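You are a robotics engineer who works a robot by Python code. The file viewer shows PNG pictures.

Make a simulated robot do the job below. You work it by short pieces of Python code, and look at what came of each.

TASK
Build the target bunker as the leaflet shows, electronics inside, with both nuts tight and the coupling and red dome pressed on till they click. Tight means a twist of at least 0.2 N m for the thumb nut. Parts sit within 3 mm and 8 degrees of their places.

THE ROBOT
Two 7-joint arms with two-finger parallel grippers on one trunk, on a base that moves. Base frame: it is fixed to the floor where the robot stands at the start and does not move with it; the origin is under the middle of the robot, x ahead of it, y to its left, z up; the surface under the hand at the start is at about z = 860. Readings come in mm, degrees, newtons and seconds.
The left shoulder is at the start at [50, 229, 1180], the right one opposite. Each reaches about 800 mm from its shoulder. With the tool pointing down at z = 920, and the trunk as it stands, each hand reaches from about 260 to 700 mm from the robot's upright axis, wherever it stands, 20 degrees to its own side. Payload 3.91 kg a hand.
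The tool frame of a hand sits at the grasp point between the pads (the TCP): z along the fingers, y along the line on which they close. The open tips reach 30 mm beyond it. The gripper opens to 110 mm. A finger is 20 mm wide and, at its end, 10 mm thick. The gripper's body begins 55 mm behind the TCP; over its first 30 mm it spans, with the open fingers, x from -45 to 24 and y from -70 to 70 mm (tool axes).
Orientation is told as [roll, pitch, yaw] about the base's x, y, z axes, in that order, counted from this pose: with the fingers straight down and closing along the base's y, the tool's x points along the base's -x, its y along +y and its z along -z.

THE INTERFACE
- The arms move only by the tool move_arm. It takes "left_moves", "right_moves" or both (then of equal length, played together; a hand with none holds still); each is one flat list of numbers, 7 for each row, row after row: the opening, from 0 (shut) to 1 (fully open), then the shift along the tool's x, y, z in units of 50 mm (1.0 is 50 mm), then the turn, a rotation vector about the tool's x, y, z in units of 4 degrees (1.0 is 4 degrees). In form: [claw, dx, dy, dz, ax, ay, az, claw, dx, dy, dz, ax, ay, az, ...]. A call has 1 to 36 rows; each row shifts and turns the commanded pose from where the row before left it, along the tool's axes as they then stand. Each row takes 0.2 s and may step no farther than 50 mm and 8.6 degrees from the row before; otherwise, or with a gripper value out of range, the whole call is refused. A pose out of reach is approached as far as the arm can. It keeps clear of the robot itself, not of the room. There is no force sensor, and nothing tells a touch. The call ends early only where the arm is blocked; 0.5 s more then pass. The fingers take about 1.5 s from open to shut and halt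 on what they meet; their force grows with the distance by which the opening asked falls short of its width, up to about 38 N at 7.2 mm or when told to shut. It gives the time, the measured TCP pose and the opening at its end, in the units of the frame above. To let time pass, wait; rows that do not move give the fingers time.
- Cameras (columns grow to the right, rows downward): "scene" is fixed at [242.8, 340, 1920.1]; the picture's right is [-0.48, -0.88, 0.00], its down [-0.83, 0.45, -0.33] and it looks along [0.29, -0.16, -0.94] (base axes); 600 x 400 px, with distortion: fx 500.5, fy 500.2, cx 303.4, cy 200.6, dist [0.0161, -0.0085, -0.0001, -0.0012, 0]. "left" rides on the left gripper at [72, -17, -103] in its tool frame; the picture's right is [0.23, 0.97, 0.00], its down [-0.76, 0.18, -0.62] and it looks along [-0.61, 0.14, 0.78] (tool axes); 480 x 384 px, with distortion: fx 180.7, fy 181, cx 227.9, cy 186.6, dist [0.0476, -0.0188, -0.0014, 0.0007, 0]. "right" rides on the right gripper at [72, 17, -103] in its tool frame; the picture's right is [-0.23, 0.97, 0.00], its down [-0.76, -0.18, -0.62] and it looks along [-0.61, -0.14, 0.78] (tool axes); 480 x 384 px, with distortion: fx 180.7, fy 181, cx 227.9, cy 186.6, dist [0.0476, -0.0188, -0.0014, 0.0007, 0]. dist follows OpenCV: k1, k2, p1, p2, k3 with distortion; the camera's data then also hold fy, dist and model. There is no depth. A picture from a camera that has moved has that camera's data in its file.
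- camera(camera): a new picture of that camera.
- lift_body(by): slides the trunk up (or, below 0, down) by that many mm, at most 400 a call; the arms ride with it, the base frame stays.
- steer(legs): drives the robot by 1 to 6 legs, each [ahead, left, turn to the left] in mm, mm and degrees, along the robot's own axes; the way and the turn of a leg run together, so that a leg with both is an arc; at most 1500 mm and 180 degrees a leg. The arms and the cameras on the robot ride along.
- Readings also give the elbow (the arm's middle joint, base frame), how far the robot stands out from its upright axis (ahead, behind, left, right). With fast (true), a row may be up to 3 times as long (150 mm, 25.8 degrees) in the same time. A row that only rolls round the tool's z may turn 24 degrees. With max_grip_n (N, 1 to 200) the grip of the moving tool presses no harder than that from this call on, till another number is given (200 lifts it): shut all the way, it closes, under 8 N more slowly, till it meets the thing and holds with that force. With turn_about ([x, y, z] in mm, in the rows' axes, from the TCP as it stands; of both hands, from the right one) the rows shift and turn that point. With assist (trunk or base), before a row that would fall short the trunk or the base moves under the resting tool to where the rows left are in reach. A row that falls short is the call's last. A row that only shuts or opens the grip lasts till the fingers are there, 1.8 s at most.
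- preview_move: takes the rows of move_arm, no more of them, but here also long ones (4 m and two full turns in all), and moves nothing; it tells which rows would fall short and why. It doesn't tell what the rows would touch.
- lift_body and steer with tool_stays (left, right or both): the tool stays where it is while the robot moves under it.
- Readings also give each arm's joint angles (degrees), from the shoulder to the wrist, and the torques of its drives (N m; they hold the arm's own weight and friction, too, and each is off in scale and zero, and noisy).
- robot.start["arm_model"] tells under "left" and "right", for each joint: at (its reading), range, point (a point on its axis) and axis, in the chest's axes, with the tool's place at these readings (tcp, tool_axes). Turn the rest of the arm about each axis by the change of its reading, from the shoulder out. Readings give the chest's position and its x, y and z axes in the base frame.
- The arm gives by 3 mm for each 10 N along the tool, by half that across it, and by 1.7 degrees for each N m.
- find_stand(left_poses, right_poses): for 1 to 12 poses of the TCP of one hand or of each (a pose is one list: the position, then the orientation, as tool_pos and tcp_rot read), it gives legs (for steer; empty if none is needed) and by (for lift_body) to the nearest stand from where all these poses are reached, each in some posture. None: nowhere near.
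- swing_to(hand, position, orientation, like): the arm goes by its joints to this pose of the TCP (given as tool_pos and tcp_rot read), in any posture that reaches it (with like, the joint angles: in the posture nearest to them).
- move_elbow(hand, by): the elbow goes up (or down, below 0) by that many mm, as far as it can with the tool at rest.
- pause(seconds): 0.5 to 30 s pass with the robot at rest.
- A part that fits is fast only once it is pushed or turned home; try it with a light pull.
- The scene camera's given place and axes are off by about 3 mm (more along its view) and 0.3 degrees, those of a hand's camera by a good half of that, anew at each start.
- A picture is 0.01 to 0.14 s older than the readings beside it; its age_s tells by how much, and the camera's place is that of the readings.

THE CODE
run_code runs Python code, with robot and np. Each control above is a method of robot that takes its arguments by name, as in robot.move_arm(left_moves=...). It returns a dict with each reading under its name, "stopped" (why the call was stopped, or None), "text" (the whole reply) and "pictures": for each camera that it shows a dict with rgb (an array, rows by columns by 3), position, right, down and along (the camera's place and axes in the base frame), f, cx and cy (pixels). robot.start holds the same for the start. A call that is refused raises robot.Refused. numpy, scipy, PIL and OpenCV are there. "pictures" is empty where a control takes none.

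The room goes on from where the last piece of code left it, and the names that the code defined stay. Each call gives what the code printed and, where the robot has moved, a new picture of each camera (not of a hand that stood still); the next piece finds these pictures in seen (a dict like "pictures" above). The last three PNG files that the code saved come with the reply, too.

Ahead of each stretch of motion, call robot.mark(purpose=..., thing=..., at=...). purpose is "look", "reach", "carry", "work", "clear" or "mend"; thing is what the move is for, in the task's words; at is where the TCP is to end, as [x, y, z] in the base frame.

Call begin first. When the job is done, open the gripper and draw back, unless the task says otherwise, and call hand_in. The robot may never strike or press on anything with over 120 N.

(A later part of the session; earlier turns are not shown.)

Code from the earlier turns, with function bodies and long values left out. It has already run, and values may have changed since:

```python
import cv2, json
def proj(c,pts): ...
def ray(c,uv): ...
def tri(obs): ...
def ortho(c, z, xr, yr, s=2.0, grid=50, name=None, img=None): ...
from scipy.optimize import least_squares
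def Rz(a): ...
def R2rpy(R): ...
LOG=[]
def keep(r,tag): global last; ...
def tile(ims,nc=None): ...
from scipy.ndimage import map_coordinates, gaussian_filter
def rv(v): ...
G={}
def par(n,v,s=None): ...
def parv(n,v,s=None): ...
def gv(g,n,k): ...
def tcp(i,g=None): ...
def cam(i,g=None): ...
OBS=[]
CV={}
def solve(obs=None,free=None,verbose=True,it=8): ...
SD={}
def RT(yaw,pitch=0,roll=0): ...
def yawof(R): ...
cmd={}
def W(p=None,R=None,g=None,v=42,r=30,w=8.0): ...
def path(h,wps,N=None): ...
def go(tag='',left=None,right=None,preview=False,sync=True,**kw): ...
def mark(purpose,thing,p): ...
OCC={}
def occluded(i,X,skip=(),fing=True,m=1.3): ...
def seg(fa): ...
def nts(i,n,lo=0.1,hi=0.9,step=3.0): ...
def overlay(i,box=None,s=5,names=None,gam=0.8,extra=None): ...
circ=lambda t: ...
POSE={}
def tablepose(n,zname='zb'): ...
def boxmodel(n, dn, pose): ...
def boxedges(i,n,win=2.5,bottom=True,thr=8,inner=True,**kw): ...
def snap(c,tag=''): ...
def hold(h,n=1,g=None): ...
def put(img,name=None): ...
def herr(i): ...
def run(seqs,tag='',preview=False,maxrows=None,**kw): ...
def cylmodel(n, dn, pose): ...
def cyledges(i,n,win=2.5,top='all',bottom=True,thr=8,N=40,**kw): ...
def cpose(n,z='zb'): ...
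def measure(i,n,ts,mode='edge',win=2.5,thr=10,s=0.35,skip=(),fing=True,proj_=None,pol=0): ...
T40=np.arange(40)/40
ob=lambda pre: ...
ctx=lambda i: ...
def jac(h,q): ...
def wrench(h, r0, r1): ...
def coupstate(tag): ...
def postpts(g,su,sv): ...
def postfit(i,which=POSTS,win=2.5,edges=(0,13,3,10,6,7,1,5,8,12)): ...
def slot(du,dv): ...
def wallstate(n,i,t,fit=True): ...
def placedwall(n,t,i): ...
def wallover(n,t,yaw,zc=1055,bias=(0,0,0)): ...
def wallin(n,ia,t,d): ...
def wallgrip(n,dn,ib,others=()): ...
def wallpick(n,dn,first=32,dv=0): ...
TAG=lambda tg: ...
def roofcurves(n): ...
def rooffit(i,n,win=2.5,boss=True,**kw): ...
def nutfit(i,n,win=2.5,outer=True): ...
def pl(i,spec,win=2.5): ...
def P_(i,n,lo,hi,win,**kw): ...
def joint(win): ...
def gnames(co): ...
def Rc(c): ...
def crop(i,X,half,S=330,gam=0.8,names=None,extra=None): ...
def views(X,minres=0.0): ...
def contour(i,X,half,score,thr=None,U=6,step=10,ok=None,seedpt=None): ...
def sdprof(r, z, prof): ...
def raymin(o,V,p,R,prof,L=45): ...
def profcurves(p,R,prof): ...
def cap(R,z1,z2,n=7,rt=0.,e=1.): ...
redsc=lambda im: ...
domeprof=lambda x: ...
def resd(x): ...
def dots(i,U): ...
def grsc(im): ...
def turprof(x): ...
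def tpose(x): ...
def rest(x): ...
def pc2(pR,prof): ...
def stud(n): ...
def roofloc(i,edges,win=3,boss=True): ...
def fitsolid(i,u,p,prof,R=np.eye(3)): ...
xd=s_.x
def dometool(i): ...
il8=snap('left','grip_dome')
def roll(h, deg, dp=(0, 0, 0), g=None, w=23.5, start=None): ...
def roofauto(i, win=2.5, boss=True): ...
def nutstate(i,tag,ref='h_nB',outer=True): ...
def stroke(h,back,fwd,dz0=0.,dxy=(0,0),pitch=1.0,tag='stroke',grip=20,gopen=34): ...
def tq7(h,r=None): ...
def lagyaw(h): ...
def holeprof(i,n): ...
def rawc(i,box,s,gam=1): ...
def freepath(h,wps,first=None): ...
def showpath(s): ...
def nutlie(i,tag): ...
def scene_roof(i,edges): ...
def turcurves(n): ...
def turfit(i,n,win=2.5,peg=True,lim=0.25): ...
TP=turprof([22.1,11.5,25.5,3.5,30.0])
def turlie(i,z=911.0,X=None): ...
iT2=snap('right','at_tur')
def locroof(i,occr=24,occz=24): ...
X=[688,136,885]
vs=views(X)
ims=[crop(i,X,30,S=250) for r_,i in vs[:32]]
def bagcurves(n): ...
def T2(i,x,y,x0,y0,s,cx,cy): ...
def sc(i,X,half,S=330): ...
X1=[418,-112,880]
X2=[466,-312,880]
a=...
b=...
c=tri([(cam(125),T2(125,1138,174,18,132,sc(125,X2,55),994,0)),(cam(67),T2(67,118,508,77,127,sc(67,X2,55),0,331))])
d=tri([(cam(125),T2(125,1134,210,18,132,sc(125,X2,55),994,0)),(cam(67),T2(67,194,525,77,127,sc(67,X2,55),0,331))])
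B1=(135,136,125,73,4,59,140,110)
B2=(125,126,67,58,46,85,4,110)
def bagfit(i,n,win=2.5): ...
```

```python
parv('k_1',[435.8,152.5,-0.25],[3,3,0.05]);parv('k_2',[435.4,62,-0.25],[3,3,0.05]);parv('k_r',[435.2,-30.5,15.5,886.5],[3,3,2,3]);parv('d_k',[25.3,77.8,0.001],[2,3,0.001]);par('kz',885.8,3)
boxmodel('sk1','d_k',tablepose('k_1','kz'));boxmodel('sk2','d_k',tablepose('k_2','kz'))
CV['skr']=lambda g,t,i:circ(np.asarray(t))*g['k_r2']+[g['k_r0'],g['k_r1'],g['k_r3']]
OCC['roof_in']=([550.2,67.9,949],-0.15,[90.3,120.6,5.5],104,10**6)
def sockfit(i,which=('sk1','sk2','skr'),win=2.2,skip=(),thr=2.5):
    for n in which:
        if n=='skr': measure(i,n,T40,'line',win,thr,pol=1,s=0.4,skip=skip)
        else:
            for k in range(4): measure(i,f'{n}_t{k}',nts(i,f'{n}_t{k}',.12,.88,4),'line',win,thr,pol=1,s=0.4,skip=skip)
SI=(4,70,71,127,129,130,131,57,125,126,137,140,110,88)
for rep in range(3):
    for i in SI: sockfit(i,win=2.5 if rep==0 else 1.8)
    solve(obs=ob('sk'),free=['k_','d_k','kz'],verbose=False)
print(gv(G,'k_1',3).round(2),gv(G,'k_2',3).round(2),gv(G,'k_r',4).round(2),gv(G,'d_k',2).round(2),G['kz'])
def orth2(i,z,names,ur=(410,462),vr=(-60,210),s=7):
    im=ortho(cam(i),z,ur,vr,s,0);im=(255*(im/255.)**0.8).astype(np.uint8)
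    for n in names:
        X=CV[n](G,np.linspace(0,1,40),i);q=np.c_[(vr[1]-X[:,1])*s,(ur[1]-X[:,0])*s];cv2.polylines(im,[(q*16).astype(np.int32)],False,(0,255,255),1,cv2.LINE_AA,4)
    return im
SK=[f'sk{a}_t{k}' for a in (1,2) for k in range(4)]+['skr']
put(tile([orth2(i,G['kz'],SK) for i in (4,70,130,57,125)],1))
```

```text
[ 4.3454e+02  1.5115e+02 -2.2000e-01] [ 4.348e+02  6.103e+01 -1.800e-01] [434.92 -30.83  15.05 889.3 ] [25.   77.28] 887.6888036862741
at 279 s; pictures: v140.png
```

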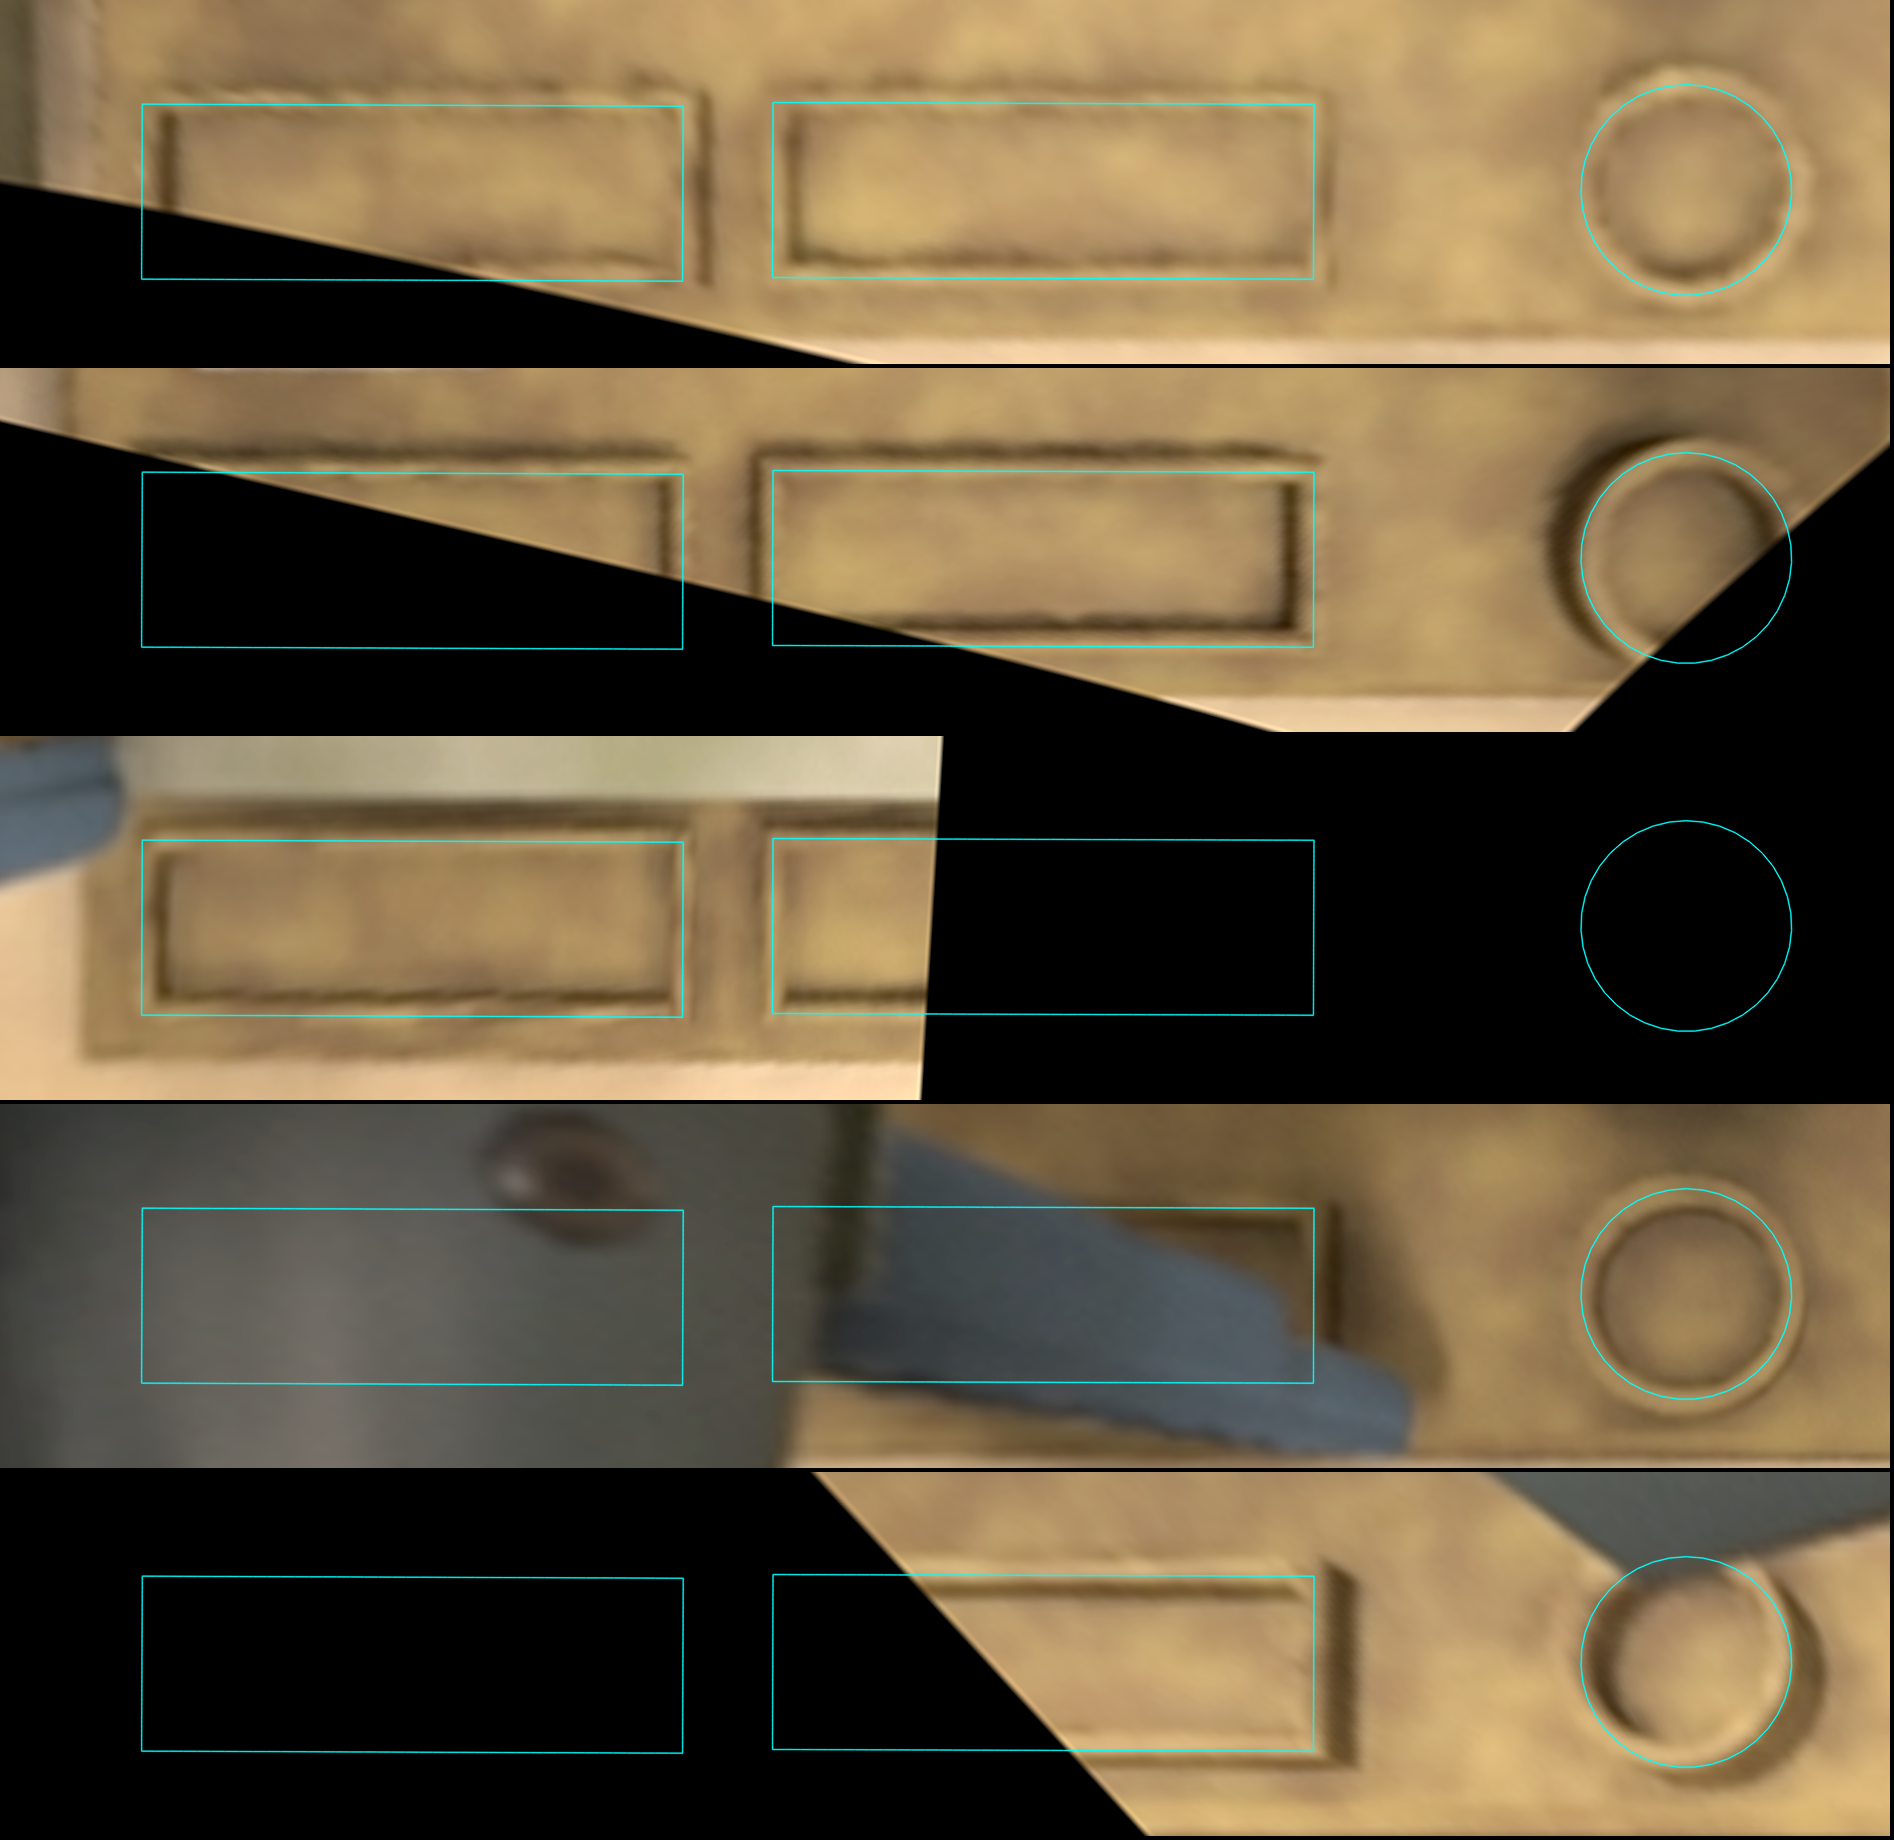

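```python
p,R,g=cmd['right']
mark('clear','turret',p+[0,0,40])
r=run({'right':[(p+[0,0,1.2],R,58/110)]},'rel_tur')
iR=snap('right','rel_tur');locroof(iR)
def turpose(i,X0,tilt=True,mask=None):
    X0=np.array(X0,float);u=contour(i,X0+[0,0,13],32,grsc,step=8);c=cam(i)
    ok=~occluded(i,np.array([c['position']+v*np.linalg.norm(X0+[0,0,10]-c['position']) for v in ray(c,u)]),skip=tuple(OCC),m=2.0)
    if mask is not None: ok&=mask(u)
    u=u[ok];V=ray(c,u)
    f=lambda x:np.r_[raymin(c['position'],V,x,np.eye(3),TP,30)/0.3,(x[2]-X0[2])/0.5]
    s=least_squares(f,X0,loss='soft_l1',f_scale=1,x_scale=1);print('turret',s.x.round(2),np.median(abs(s.fun)*0.3).round(2),len(u))
    return s.x,crop(i,s.x+[0,0,13],40,S=700,extra=profcurves(s.x,np.eye(3),[TP[k] for k in(0,1,-2,-1)])+dots(i,u))
XT,im=turpose(iR,[551,67.1,967.8]);put(im)
```

```text
right at [551.6  66.  998.7] [  0.2   0.5 -45.1] err [-3.8 -2.7 -3.8] [ 0.16 -0.09 -0.1 ] grip 57.2 
    q [101.8, 10.9, -104.3, 85.1, -76.9, 78.9, -63.5] tq [13.29, 0.38, 5.97, -1.69, -0.02, -0.09, 0.07]
t 279.6 stopped None chest z 1182.1
rows 1 pics []
141 tcp [551.03  67.03 998.11] [  0.15   0.49 -44.9 ] herr [-4.37 -1.67 -4.39] sd [0.13, 0.13, 0.15]
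turret [544.87  80.32 993.32] 2.7 125
at 280 s; pictures: scene, right, v141.png
```

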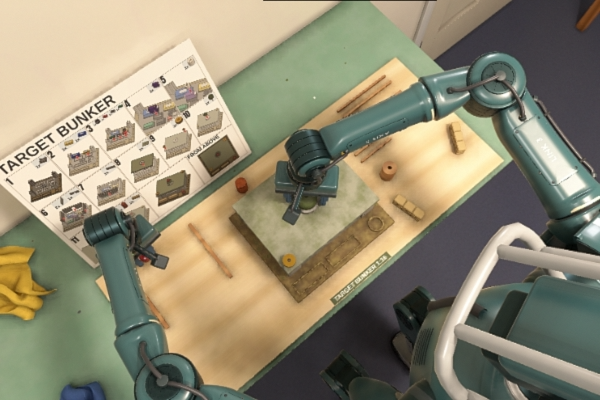

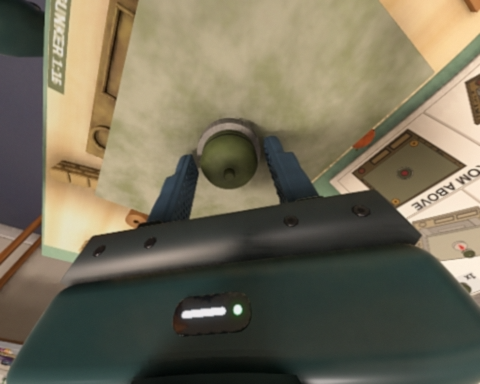

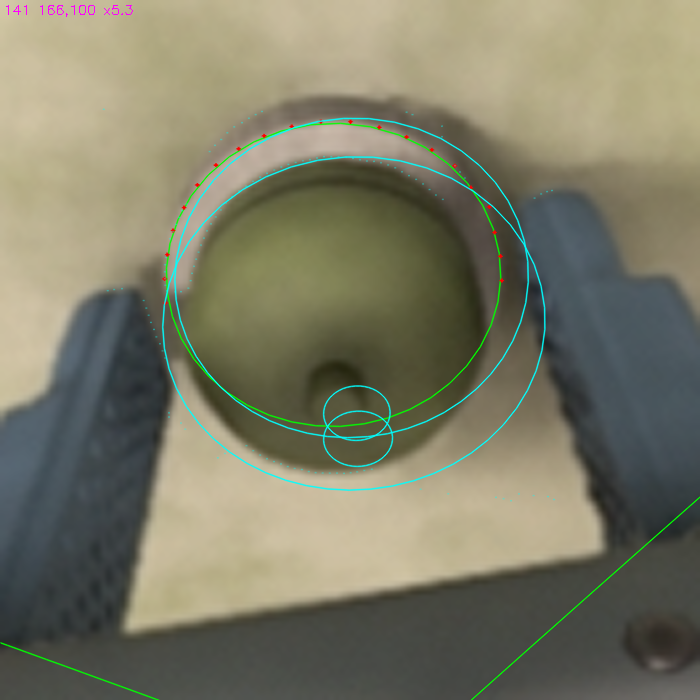

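```python
def silpts(i,p,R,prof,N=48,win=2.5,thr=3,pol=1,okf=None,pj=(.58,.58,.58),fing=True):
    c=cam(i);zc=(prof[0][1]+prof[-1][1])*0.42;Xc=p+R@[0,0,zc];c0=proj(c,Xc)[0];a=np.arange(N)/N*2*np.pi;D=np.c_[np.cos(a),np.sin(a)];lo=np.zeros(N);hi=np.full(N,90.)
    L=max(40,prof[-1][1])
    for _ in range(11):
        m=(lo+hi)/2;ins=raymin(c['position'],ray(c,c0+D*m[:,None]),p,R,prof,L)<0;lo=np.where(ins,m,lo);hi=np.where(ins,hi,m)
    Q=c0+D*lo[:,None];T=np.roll(Q,-1,0)-np.roll(Q,1,0);T/=np.linalg.norm(T,axis=1,keepdims=True);Nn=np.c_[T[:,1],-T[:,0]]
    V=ray(c,Q);X=c['position']+V*((Xc-c['position'])@V.T)[:,None];Hh,Ww=c['rgb'].shape[:2]
    ok=~occluded(i,X,skip=tuple(OCC),fing=fing,m=2.0)&(Q[:,0]>4)&(Q[:,0]<Ww-5)&(Q[:,1]>4)&(Q[:,1]<Hh-5)
    if okf is not None: ok&=okf(Q,V)
    full=c['rgb'].astype(np.float32);kk=np.arange(-win-1.5,win+1.51,.25);out=[]
    for q,n_,t in zip(Q[ok],Nn[ok],T[ok]):
        S=(q+kk[:,None,None]*n_+np.array([-.8,0,.8])[None,:,None]*t).astype(np.float32)
        gr=gaussian_filter(cv2.remap(full,S[...,0],S[...,1],cv2.INTER_CUBIC).mean(1),(1.8,0),order=(1,0))*4
        gm=np.linalg.norm(gr,axis=1) if pol==0 else pol*(gr@np.array(pj));j=np.argmax(gm*(abs(kk)<=win))
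        if abs(kk[j])>win-.2 or gm[j]<thr: continue
        out.append(q+n_*(kk[j]+.25*.5*(gm[j-1]-gm[j+1])/(gm[j-1]-2*gm[j]+gm[j+1]-1e-9)))
    return np.array(out).reshape(-1,2)
def solidpose(imgs,X0,prof,sz=0.5,R=np.eye(3),half=40,name='',**kw):
    X0=np.array(X0,float);x=X0.copy()
    for rep in range(3):
        U={i:silpts(i,x,R,prof,win=(3 if rep==0 else 2)*(0.6 if LOG[i]['cam']=='scene' else 1),**kw) for i in imgs};CV_=[(cam(i)['position'],ray(cam(i),u),0.3*np.linalg.norm(x-cam(i)['position'])/cam(i)['f']/0.8) for i,u in U.items() if len(u)]
        s=least_squares(lambda x:np.concatenate([raymin(o,V,x,R,prof,30)/sd for o,V,sd in CV_]+[[(x[2]-X0[2])/sz*3]]),x,loss='soft_l1',f_scale=1.5,x_scale=1);x=s.x
    print(name,x.round(2),'med',np.median(abs(s.fun)).round(2),[len(u) for u in U.values()])
    return x,[crop(i,x+[0,0,prof[-1][1]/2],half,S=600,extra=profcurves(x,R,[prof[k] for k in(0,1,-2,-1)])+(dots(i,u) if len(u) else [])) for i,u in U.items()]
XT,ims=solidpose([iR],[551,67.1,967.8],TP,name='turret');x2,im2=solidpose([iT2],[506.6,-133.7,911],TP,name='turret in stand');put(tile(ims+im2,2))
```

```text
turret [550.68  67.31 967.97] med 0.44 [45]
turret in stand [ 506.48 -133.41  911.1 ] med 0.53 [48]
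at 280 s; pictures: v142.png
```

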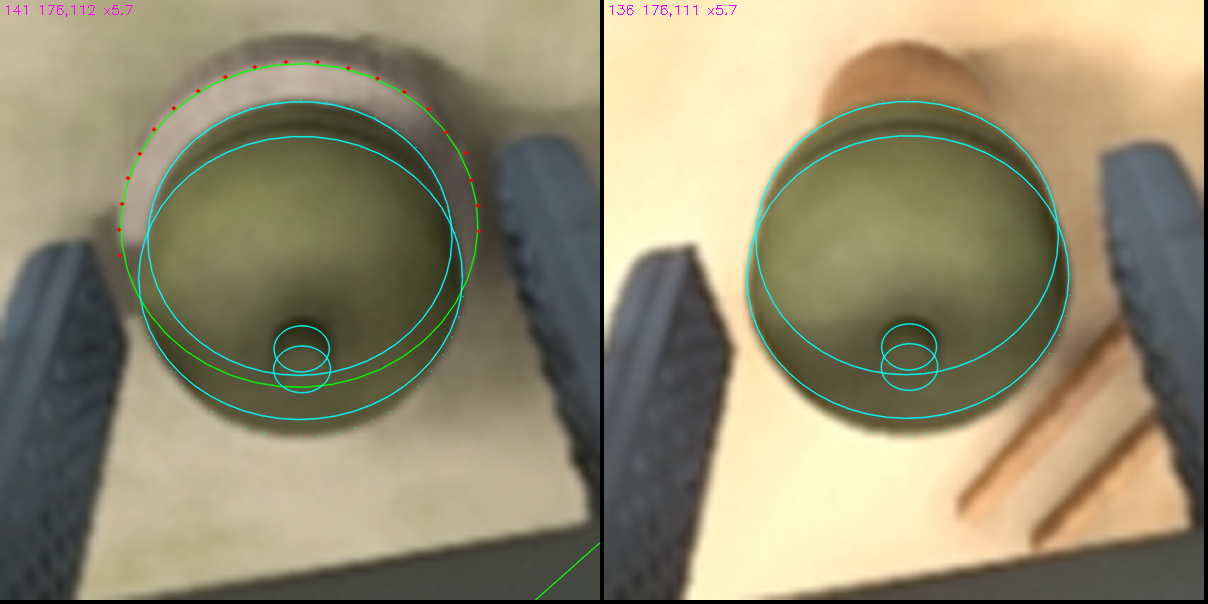

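```python
p,R,g=cmd['right'];y0=yawof(R)
Rb=rv([-0.1,-0.45,0])@R;RbO=Rb@RT(yawof(Rb)).T   # tilt offset of the right hand, in board axes
pb=np.array([G['t_bag10']+3.4,G['t_bag11']+2.0,936.0]);Rb1=RbO@RT(G['t_bag12'])
sr=path('right',[W(p+[0,0,42],None,60,v=24,r=8),W([440,-88,1030],RbO@RT(-70),84,v=45,r=50),W(pb,Rb1,86,v=32)])
pl_,Rl_,_=cmd['left'];pH=np.array([552.6,68.3,1036.0])
sl=hold('left',1)+path('left',[W(pl_+[0,-3,45],None,0,v=30,r=25),W([640,262,1046],RT(3),0,v=44,r=60),W(pH+[0,0,10],RT(0),0,v=40,r=8),W(pH,RT(0),0,v=10)])
showpath(sr);showpath(sl)
mark('carry','red dome',pH)
r=run({'left':sl,'right':sr},'over_peg',maxrows=20)
iD=snap('left','over_peg');iG=snap('right','pre_bag1');iDs=snap('scene','over_peg');print(iD,iG,iDs)
```

```text
[ 555.   69. 1013.] -45 g59 | [ 555.   69. 1035.] -45 g60 | [ 539.   47. 1042.] -49 g63 | [ 515.   14. 1039.] -54 g68 | [ 491.  -19. 1036.] -59 g73 | [ 467.  -51. 1033.] -64 g78 | [ 445.  -81. 1019.] -70 g84 | [433. -95. 996.] -73 g85 | [ 427. -102.  969.] -75 g85 | [ 422. -107.  947.] -77 g86 | [ 420. -110.  936.] -78 g86
[697. 389. 899.] 8 g0 | [697. 388. 914.] 8 g0 | [695. 382. 942.] 8 g0 | [682. 354. 971.] 7 g0 | [668. 323. 996.] 5 g0 | [ 653.  291. 1021.] 4 g0 | [ 638.  256. 1038.] 3 g0 | [ 622.  222. 1045.] 2 g0 | [ 606.  187. 1046.] 2 g0 | [ 590.  152. 1046.] 1 g0 | [ 574.  116. 1046.] 1 g0 | [ 558.   81. 1046.] 0 g0 | [ 553.   68. 1040.] 0 g0 | [ 553.   68. 1036.] 0 g0
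left at [ 551.1   67.2 1036.6] [ 0.1 -0.1 -0.2] err [-1.5 -1.1  0.6] [ 0.1 -0.1 -0.2] grip 22.8 
    q [101.2, 14.2, -96.4, 86.7, -79.0, 87.1, -108.5] tq [14.35, 0.15, 6.3, -0.65, -0.07, -0.03, 0.05]
right at [ 415.6 -111.3  931.5] [  0.2   0.2 -78.4] err [-4.2 -1.6 -4.5] [ 0.01 -0.01  0.05] grip 85.6 
    q [104.4, 47.9, -119.2, 131.0, -94.9, 69.5, -20.0] tq [9.18, -1.64, 5.08, -0.36, 0.03, 0.0, 0.01]
t 282.7 stopped None chest z 1180.0
rows 14 pics []
142 143 144
at 283 s; pictures: scene, right, left
```

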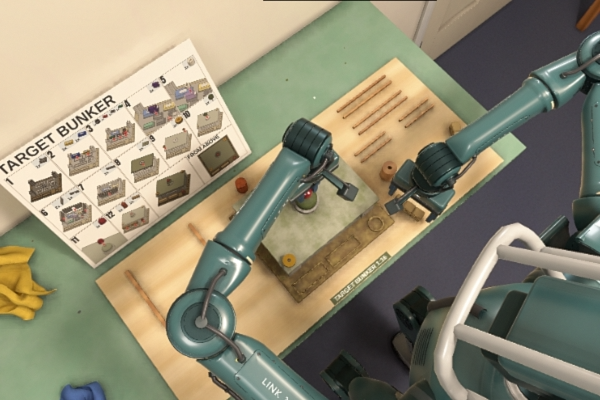

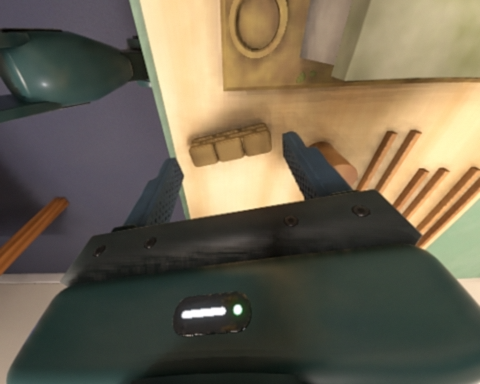

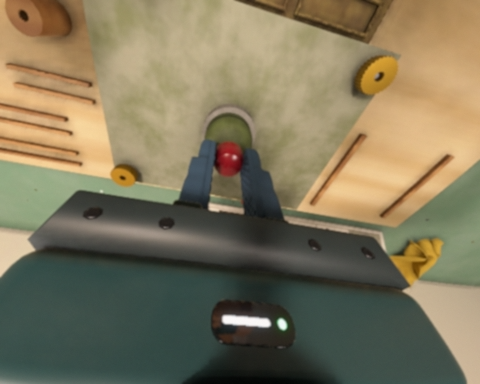

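```python
OCC['nA_in']=([477.3,171.6,961],0,[13,13,7],130,10**6);OCC['nB_in']=([625.2,-37.7,961],0,[13,13,7],120,10**6)
def locroof2(i,XT_):
    for rep in range(3):
        OBS[:]=[o for o in OBS if not(o['i']==i and o['n'].startswith('roofI'))]
        sk=tuple(k for k in OCC if k not in('nA_in','nB_in'))
        for k in range(4): measure(i,f'roofI_t{k}',np.linspace(.02,.98,40),'edge',3 if rep==0 else 2,4,s=.4,skip=sk)
        c=cam(i);X=CV['roofIboss'](G,T40,i);V=X-c['position'];V/=np.linalg.norm(V,axis=1,keepdims=True);dd=raymin(c['position'],V,XT_,np.eye(3),TP,40)
        measure(i,'roofIboss',T40[dd>2.5],'edge',2.0,5,skip=sk,pol=-1,s=0.3)
        solve(obs=[o for o in OBS if o['i']==i],free=[f'i{i}_'],verbose=False)
    print(i,'tcp',tcp(i)[0].round(2),R2rpy(tcp(i)[1]).round(2),'herr',herr(i).round(2),'sd',[round(float(SD[f'i{i}_{k}']),2) for k in range(3)])
locroof2(iD,XT)
DP=domeprof(xd[2:])
def domein(i,z=33.0,sz=0.7):
    p,R=tcp(i);x,ims=solidpose([i],p+R@[-0.9,0,z],DP,sz=sz,R=R@np.diag([-1.,1,-1]),half=24,name='dome',pol=1,pj=(0,.8,.6),thr=2);return x,R.T@(x-p),ims
ims=[]
for i in (il8,iD):
    x,e,im=domein(i,33.3);print(e.round(2));ims+=im
XD,eD=x,e
okT=lambda Q,V:raymin(cam(iD)['position'],V,XD,np.eye(3),DP,30)>2.5
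x2,im2=solidpose([iD],XT,TP,sz=0.3,name='turret',okf=okT)
put(tile(ims+im2,3));put(overlay(iD,(0,0,480,260),4))
def baglie(i,k):
    n=f'bagL{i}';parv('c_'+n+'_',gv(G,k,3),[4,4,4]);boxmodel(n,'d_bag',tablepose('c_'+n+'_'));bagcurves(n)
    for rep in range(3):
        bagfit(i,n,3 if rep==0 else 2.2);solve(obs=[o for o in OBS if o['n'].startswith(n)],free=['c_'+n+'_'],verbose=False)
    x=gv(G,'c_'+n+'_',3);pt,Rt=tcp(i);print('bag',x.round(2),'in tool',(Rt.T@(np.r_[x[:2],G['zb']]-pt)).round(2),'hand yaw',round(yawof(Rt),2));return x
xb=baglie(iG,'t_bag1');put(overlay(iG,(150,90,330,200),8))
```

```text
142 tcp [ 550.41   67.13 1036.72] [ 0.12 -0.11 -0.13] herr [-2.19 -1.17  0.72] sd [0.15, 0.19, 0.2]
dome [696.26 387.6  867.54] med 0.66 [25]
[-0.81  0.06 33.01]
dome [ 551.43   67.11 1003.55] med 0.49 [21]
[-0.96 -0.09 33.18]
turret [551.    67.31 967.96] med 0.17 [23]
bag [ 417.23 -111.38  -78.25] in tool [-0.12  0.67 63.83] hand yaw -78.46
at 283 s; pictures: v143.png, v144.png, v145.png
```

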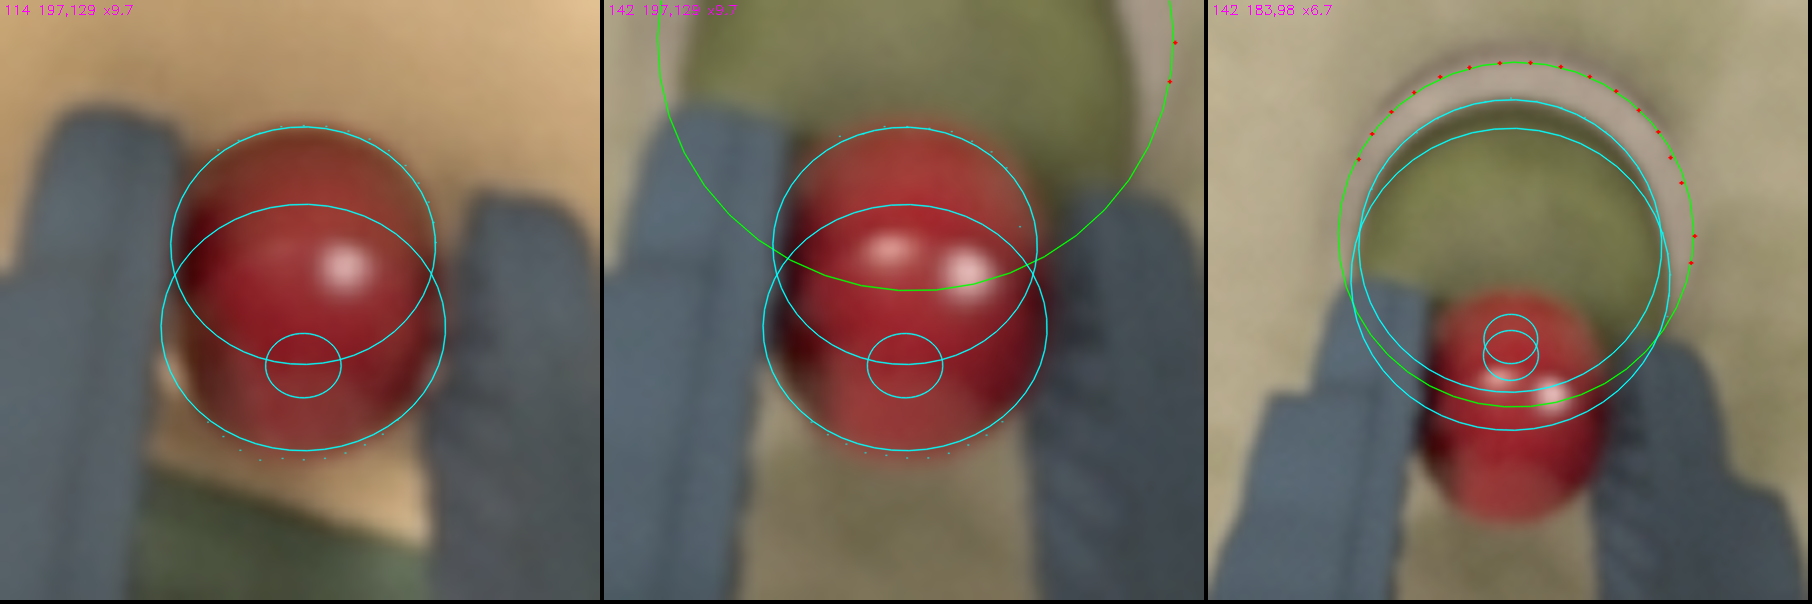

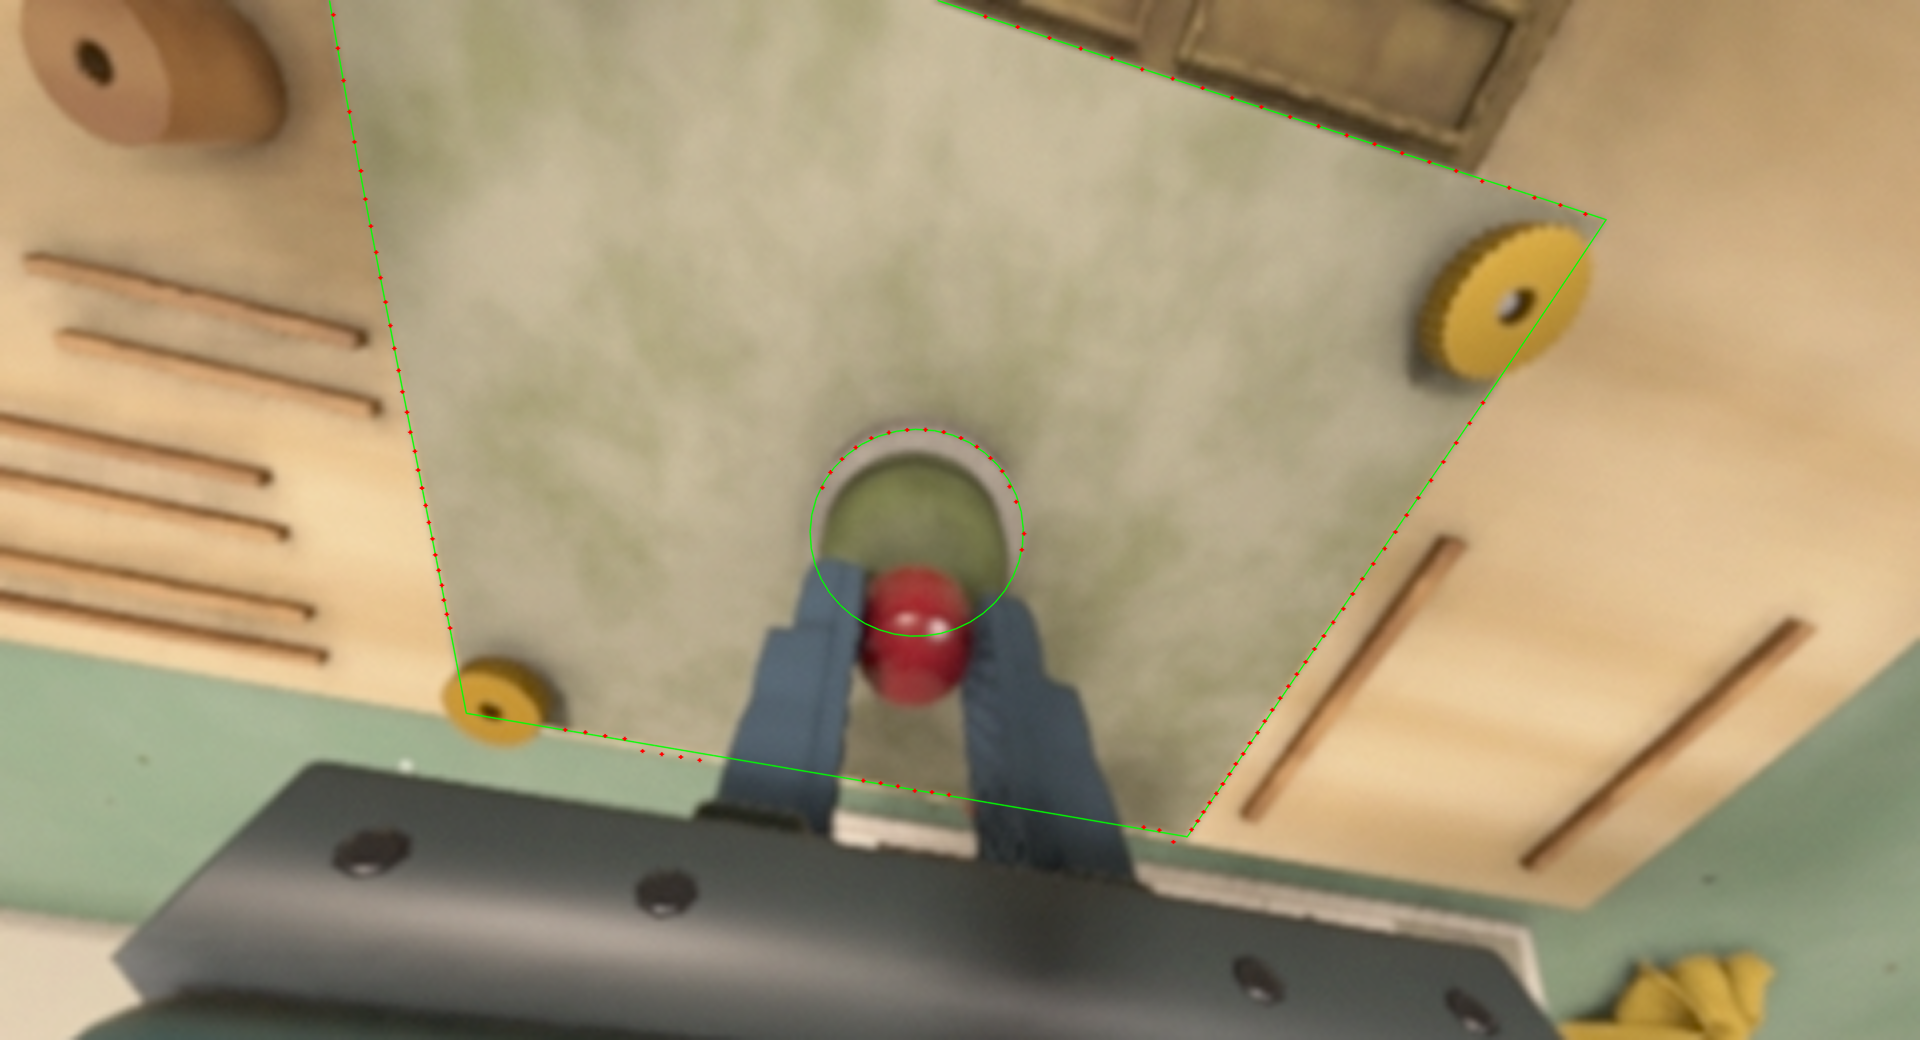

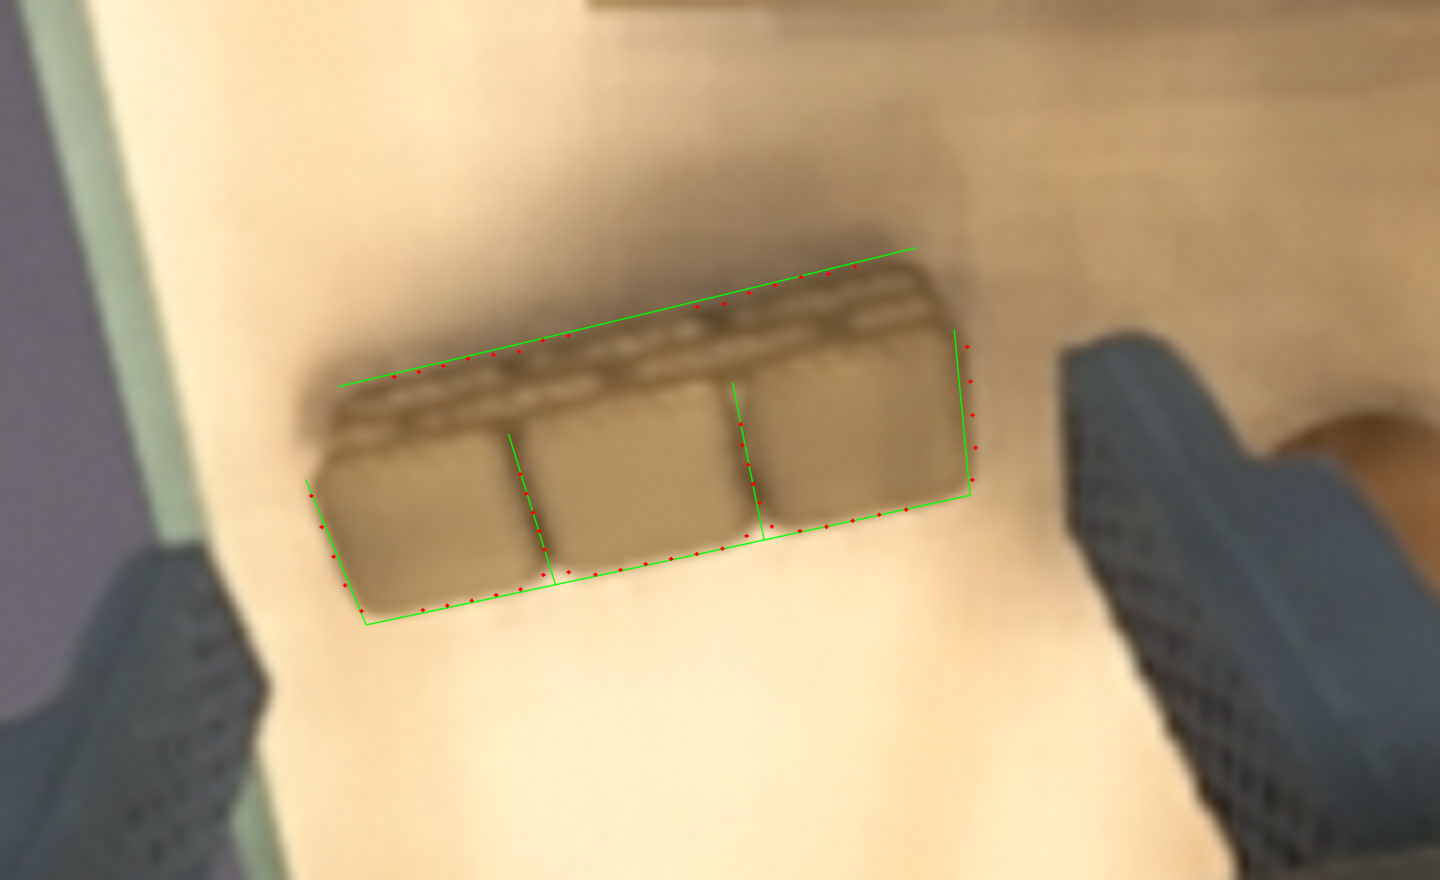

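```python
pl_,Rl_,_=cmd['left'];qd=pl_+[-0.9,0.2,-6.3]
pt_,Rt_=tcp(iG);d=np.r_[xb[:2],G['zb']]-(pt_+Rt_@[0,0,38.5]);print(d)
pr_,Rr2,_=cmd['right'];qb=pr_+d;Rq=Rz(xb[2]-yawof(Rt_))@Rr2
mark('carry','red dome',qd)
r0=last
r=go('at_peg',left=[W(qd,None,v=3)],right=[W(qb,Rq,84,v=11)],sync=False);print(wrench('left',r0,r))
iD2=snap('left','at_peg');iG2=snap('right','at_bag1')
locroof2(iD2,XT);XD,eD,im=domein(iD2,33.2);print(eD.round(2))
okT=lambda Q,V:raymin(cam(iD2)['position'],V,XD,np.eye(3),DP,30)>2.5
x2,im2=solidpose([iD2],XT,TP,sz=0.3,name='turret',okf=okT)
xb=baglie(iG2,'t_bag1');put(tile(im+im2+[overlay(iG2,(160,100,310,210),4)],3))
```

```text
[  0.75396524   0.13207388 -25.32670395]
left at [ 550.6   66.4 1030.1] [ 0.1 -0.1 -0.2] err [-1.1 -2.1  0.4] [ 0.1 -0.1 -0.2] grip 22.8 
    q [100.7, 14.3, -96.8, 87.3, -79.6, 86.5, -108.1] tq [14.58, -0.32, 6.53, -0.81, 0.04, 0.03, 0.01]
right at [ 418.  -112.7  906.6] [  0.2   0.2 -78.5] err [-2.6 -3.1 -4.1] [ 0.01 -0.01 -0.25] grip 83.9 
    q [100.8, 46.9, -120.8, 129.4, -99.3, 67.4, -19.2] tq [9.43, -1.31, 4.9, 0.31, -0.01, -0.08, 0.05]
t 284.1 stopped None chest z 1180.0
rows 4 pics []
[-0.6 -0.2  0.7]
145 tcp [ 548.97   66.93 1030.27] [ 0.07 -0.04 -0.1 ] herr [-2.73 -1.57  0.57] sd [0.14, 0.18, 0.18]
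dome [549.74  67.31 997.2 ] med 0.39 [24]
[-0.75  0.34 33.07]
turret [551.06  67.35 967.96] med 0.21 [20]
bag [ 417.22 -112.59  -77.87] in tool [-0.17 -0.24 38.83] hand yaw -78.51
at 284 s; pictures: scene, right, left, v146.png
```

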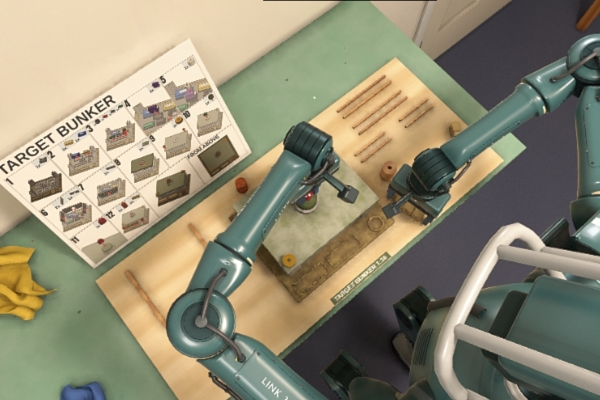

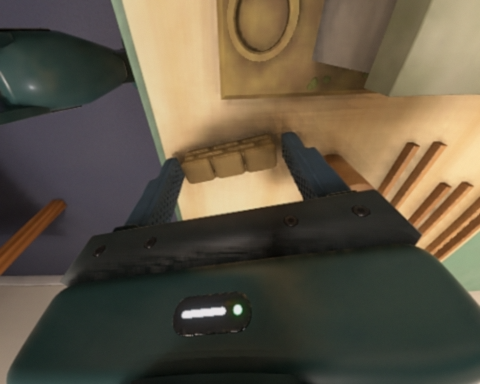

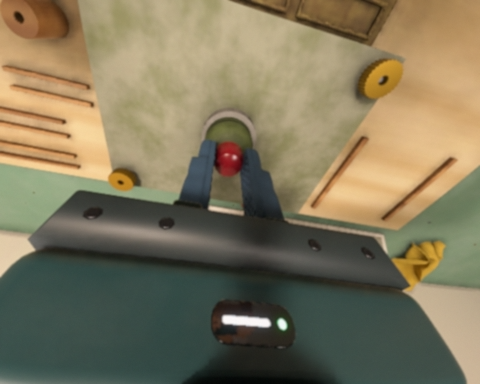

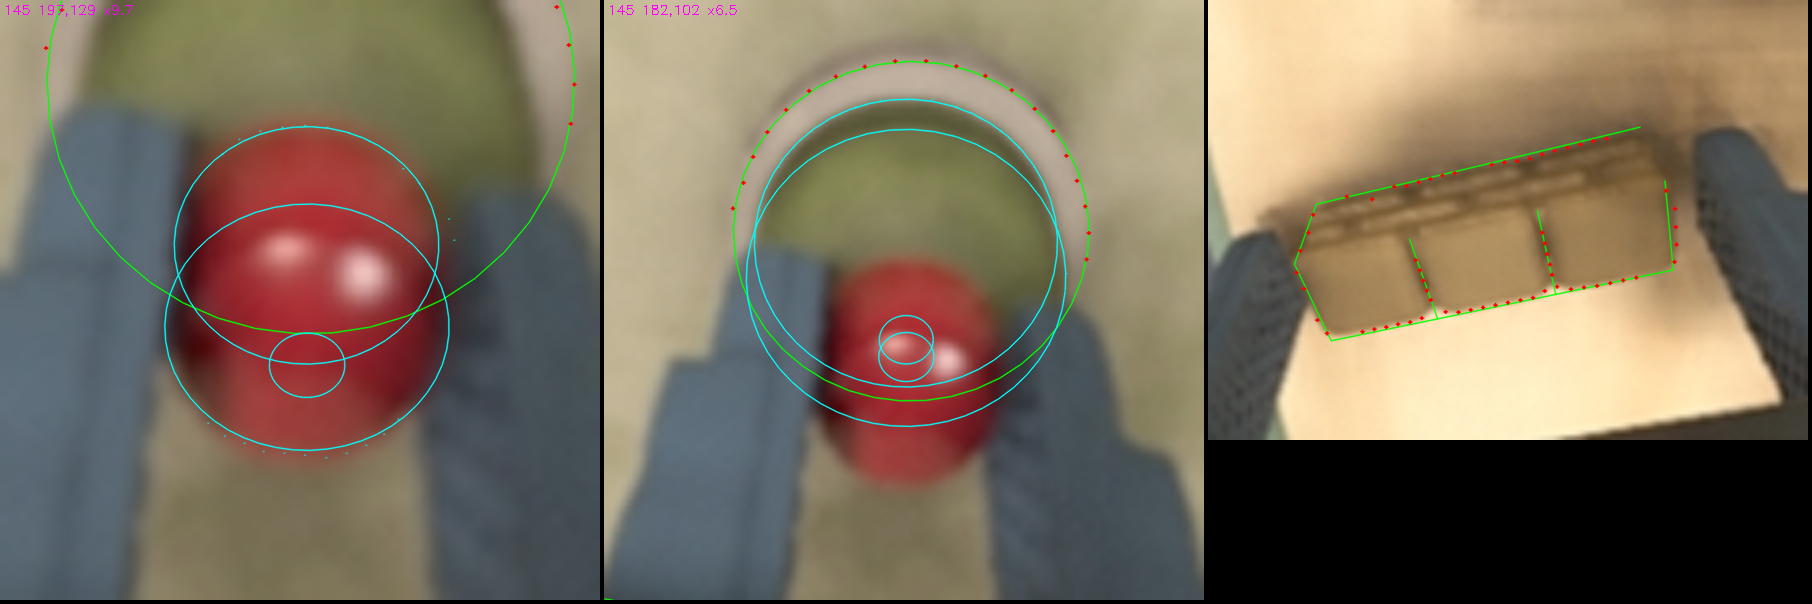

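```python
qd2=qd+[1.0,0.25,0];Rl_=cmd['left'][1]
mark('work','red dome',qd2+[0,0,-5])
sl=[(qd2,Rl_,0.)]+[(qd2+[0,0,-z],Rl_,0.) for z in (0.8,2.4,4.0,5.0)]
r0=last
r=run({'left':sl,'right':hold('right',5,0)},'on_peg',max_grip_n=200);print(wrench('left',r0,r))
iD3=snap('left','on_peg');iG3=snap('right','grip_bag1')
def domestate(i):
    locroof2(i,XT);X,e,im=domein(i,33.1);print('in hand',e.round(2))
    okT=lambda Q,V:raymin(cam(i)['position'],V,X,np.eye(3),DP,30)>2.5
    x2,im2=solidpose([i],XT,TP,sz=1.0,name='turret',okf=okT);return im+im2
im=domestate(iD3);xb=baglie(iG3,'t_bag1');put(tile(im+[overlay(iG3,(160,100,310,210),4)],3))
```

```text
left at [ 552.1   66.2 1025.1] [ 0.1 -0.1 -0.2] err [-0.6 -2.6  0.4] [ 0.1 -0.1 -0.2] grip 22.8 
    q [100.2, 14.3, -97.0, 87.0, -80.0, 86.1, -108.3] tq [13.25, -0.23, 5.79, -1.02, 0.16, -0.09, 0.0]
right at [ 417.8 -112.8  906.6] [  0.2   0.2 -78.5] err [-2.8 -3.1 -4.1] [ 0.01 -0.01 -0.25] grip 70.8 
    q [100.7, 46.9, -120.8, 129.4, -99.3, 67.4, -19.1] tq [9.36, -1.46, 4.92, 0.13, 0.1, -0.03, 0.02]
t 285.5 stopped None chest z 1180.0
rows 5 pics []
[ 0.1 -0.4 -2.9]
147 tcp [ 550.31   67.01 1025.8 ] [ 0.1  -0.03 -0.07] herr [-2.39 -1.74  1.1 ] sd [0.14, 0.18, 0.18]
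dome [550.94  67.35 992.84] med 0.39 [24]
in hand [-0.61  0.29 32.96]
turret [551.7   67.21 967.93] med 0.16 [19]
bag [ 416.97 -112.43  -78.41] in tool [-1.000e-02 -2.100e-01  3.883e+01] hand yaw -78.5
at 286 s; pictures: scene, right, left, v147.png
```

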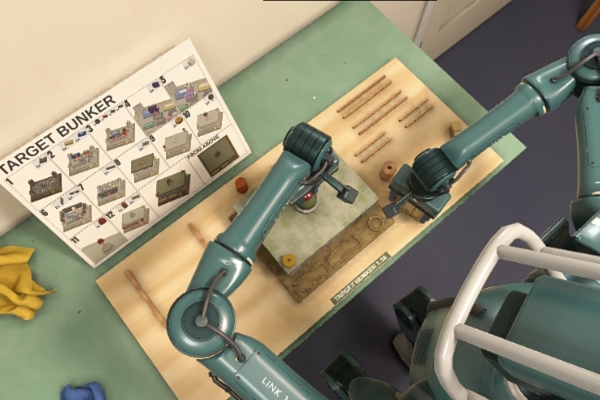

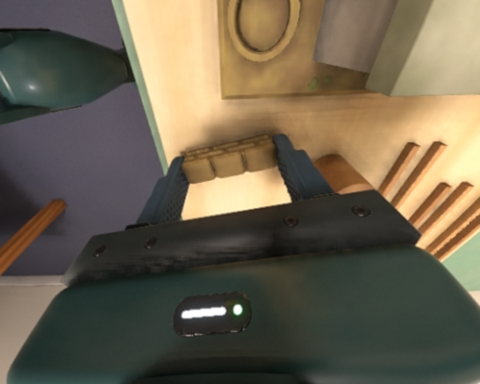

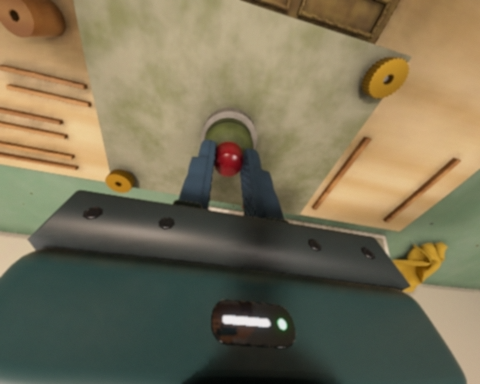

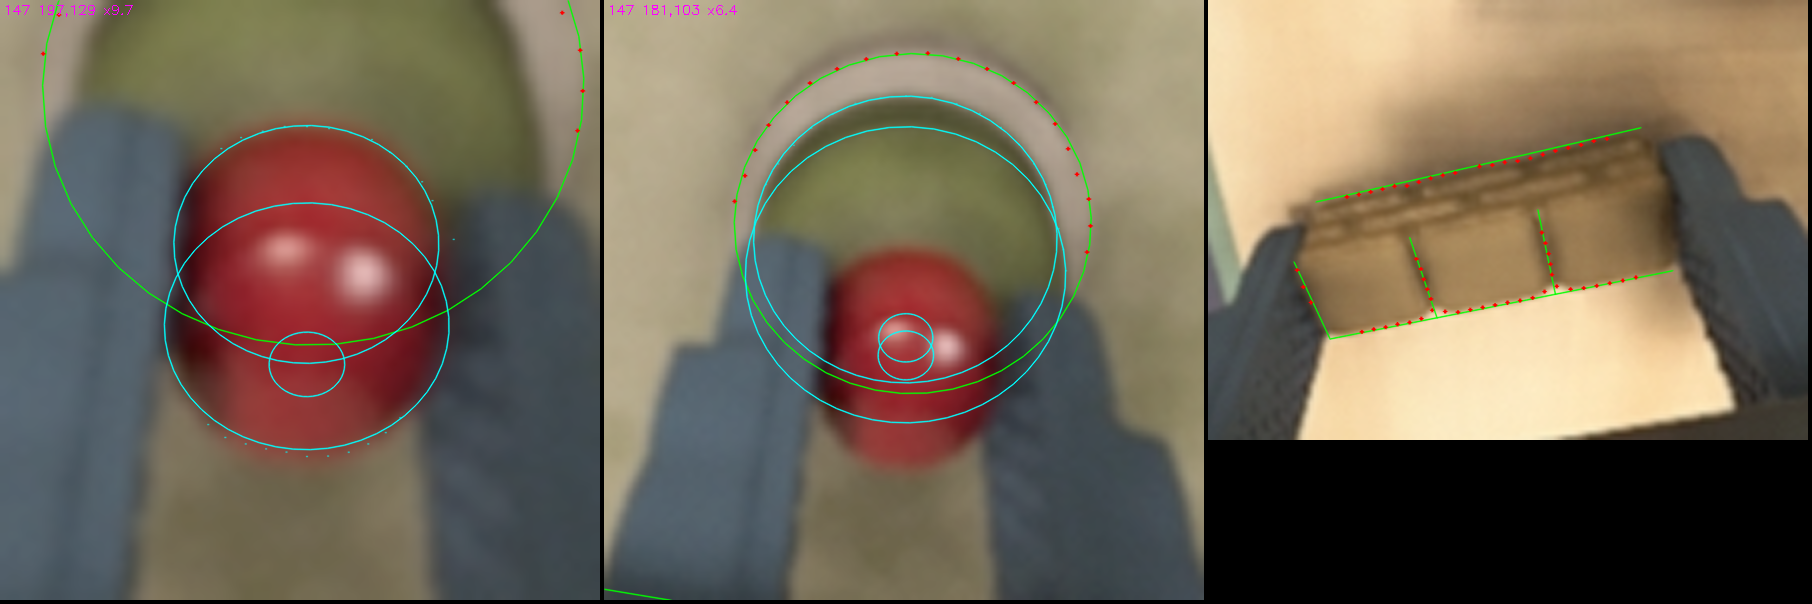

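```python
pl_=cmd['left'][0].copy();r0=last
r=run({'left':[(pl_+[0,0,-z],Rl_,0.) for z in (2,4.5,7,9,10,10)]},'press_dome');print(wrench('left',r0,r))
iD4=snap('left','press_dome');im=domestate(iD4);put(tile(im,3))
```

```text
left at [ 552.    66.2 1025. ] [-0.1 -0.4  0. ] err [-0.7 -2.6 10.3] [-0.1 -0.4 -0. ] grip 22.8 
    q [100.0, 14.3, -97.0, 87.0, -80.3, 86.0, -108.2] tq [4.73, -1.86, -0.01, 0.58, -0.14, -0.69, -0.01]
t 287.0 stopped None chest z 1180.4
rows 6 pics []
[  1.8  -2.9 -21.2]
149 tcp [ 550.15   67.23 1025.6 ] [-0.09 -0.35 -0.  ] herr [-2.55 -1.52 10.9 ] sd [0.14, 0.18, 0.18]
dome [551.04  67.32 992.62] med 0.36 [23]
in hand [-0.69  0.14 32.98]
turret [551.64  67.28 967.92] med 0.24 [19]
at 287 s; pictures: scene, v148.png
```

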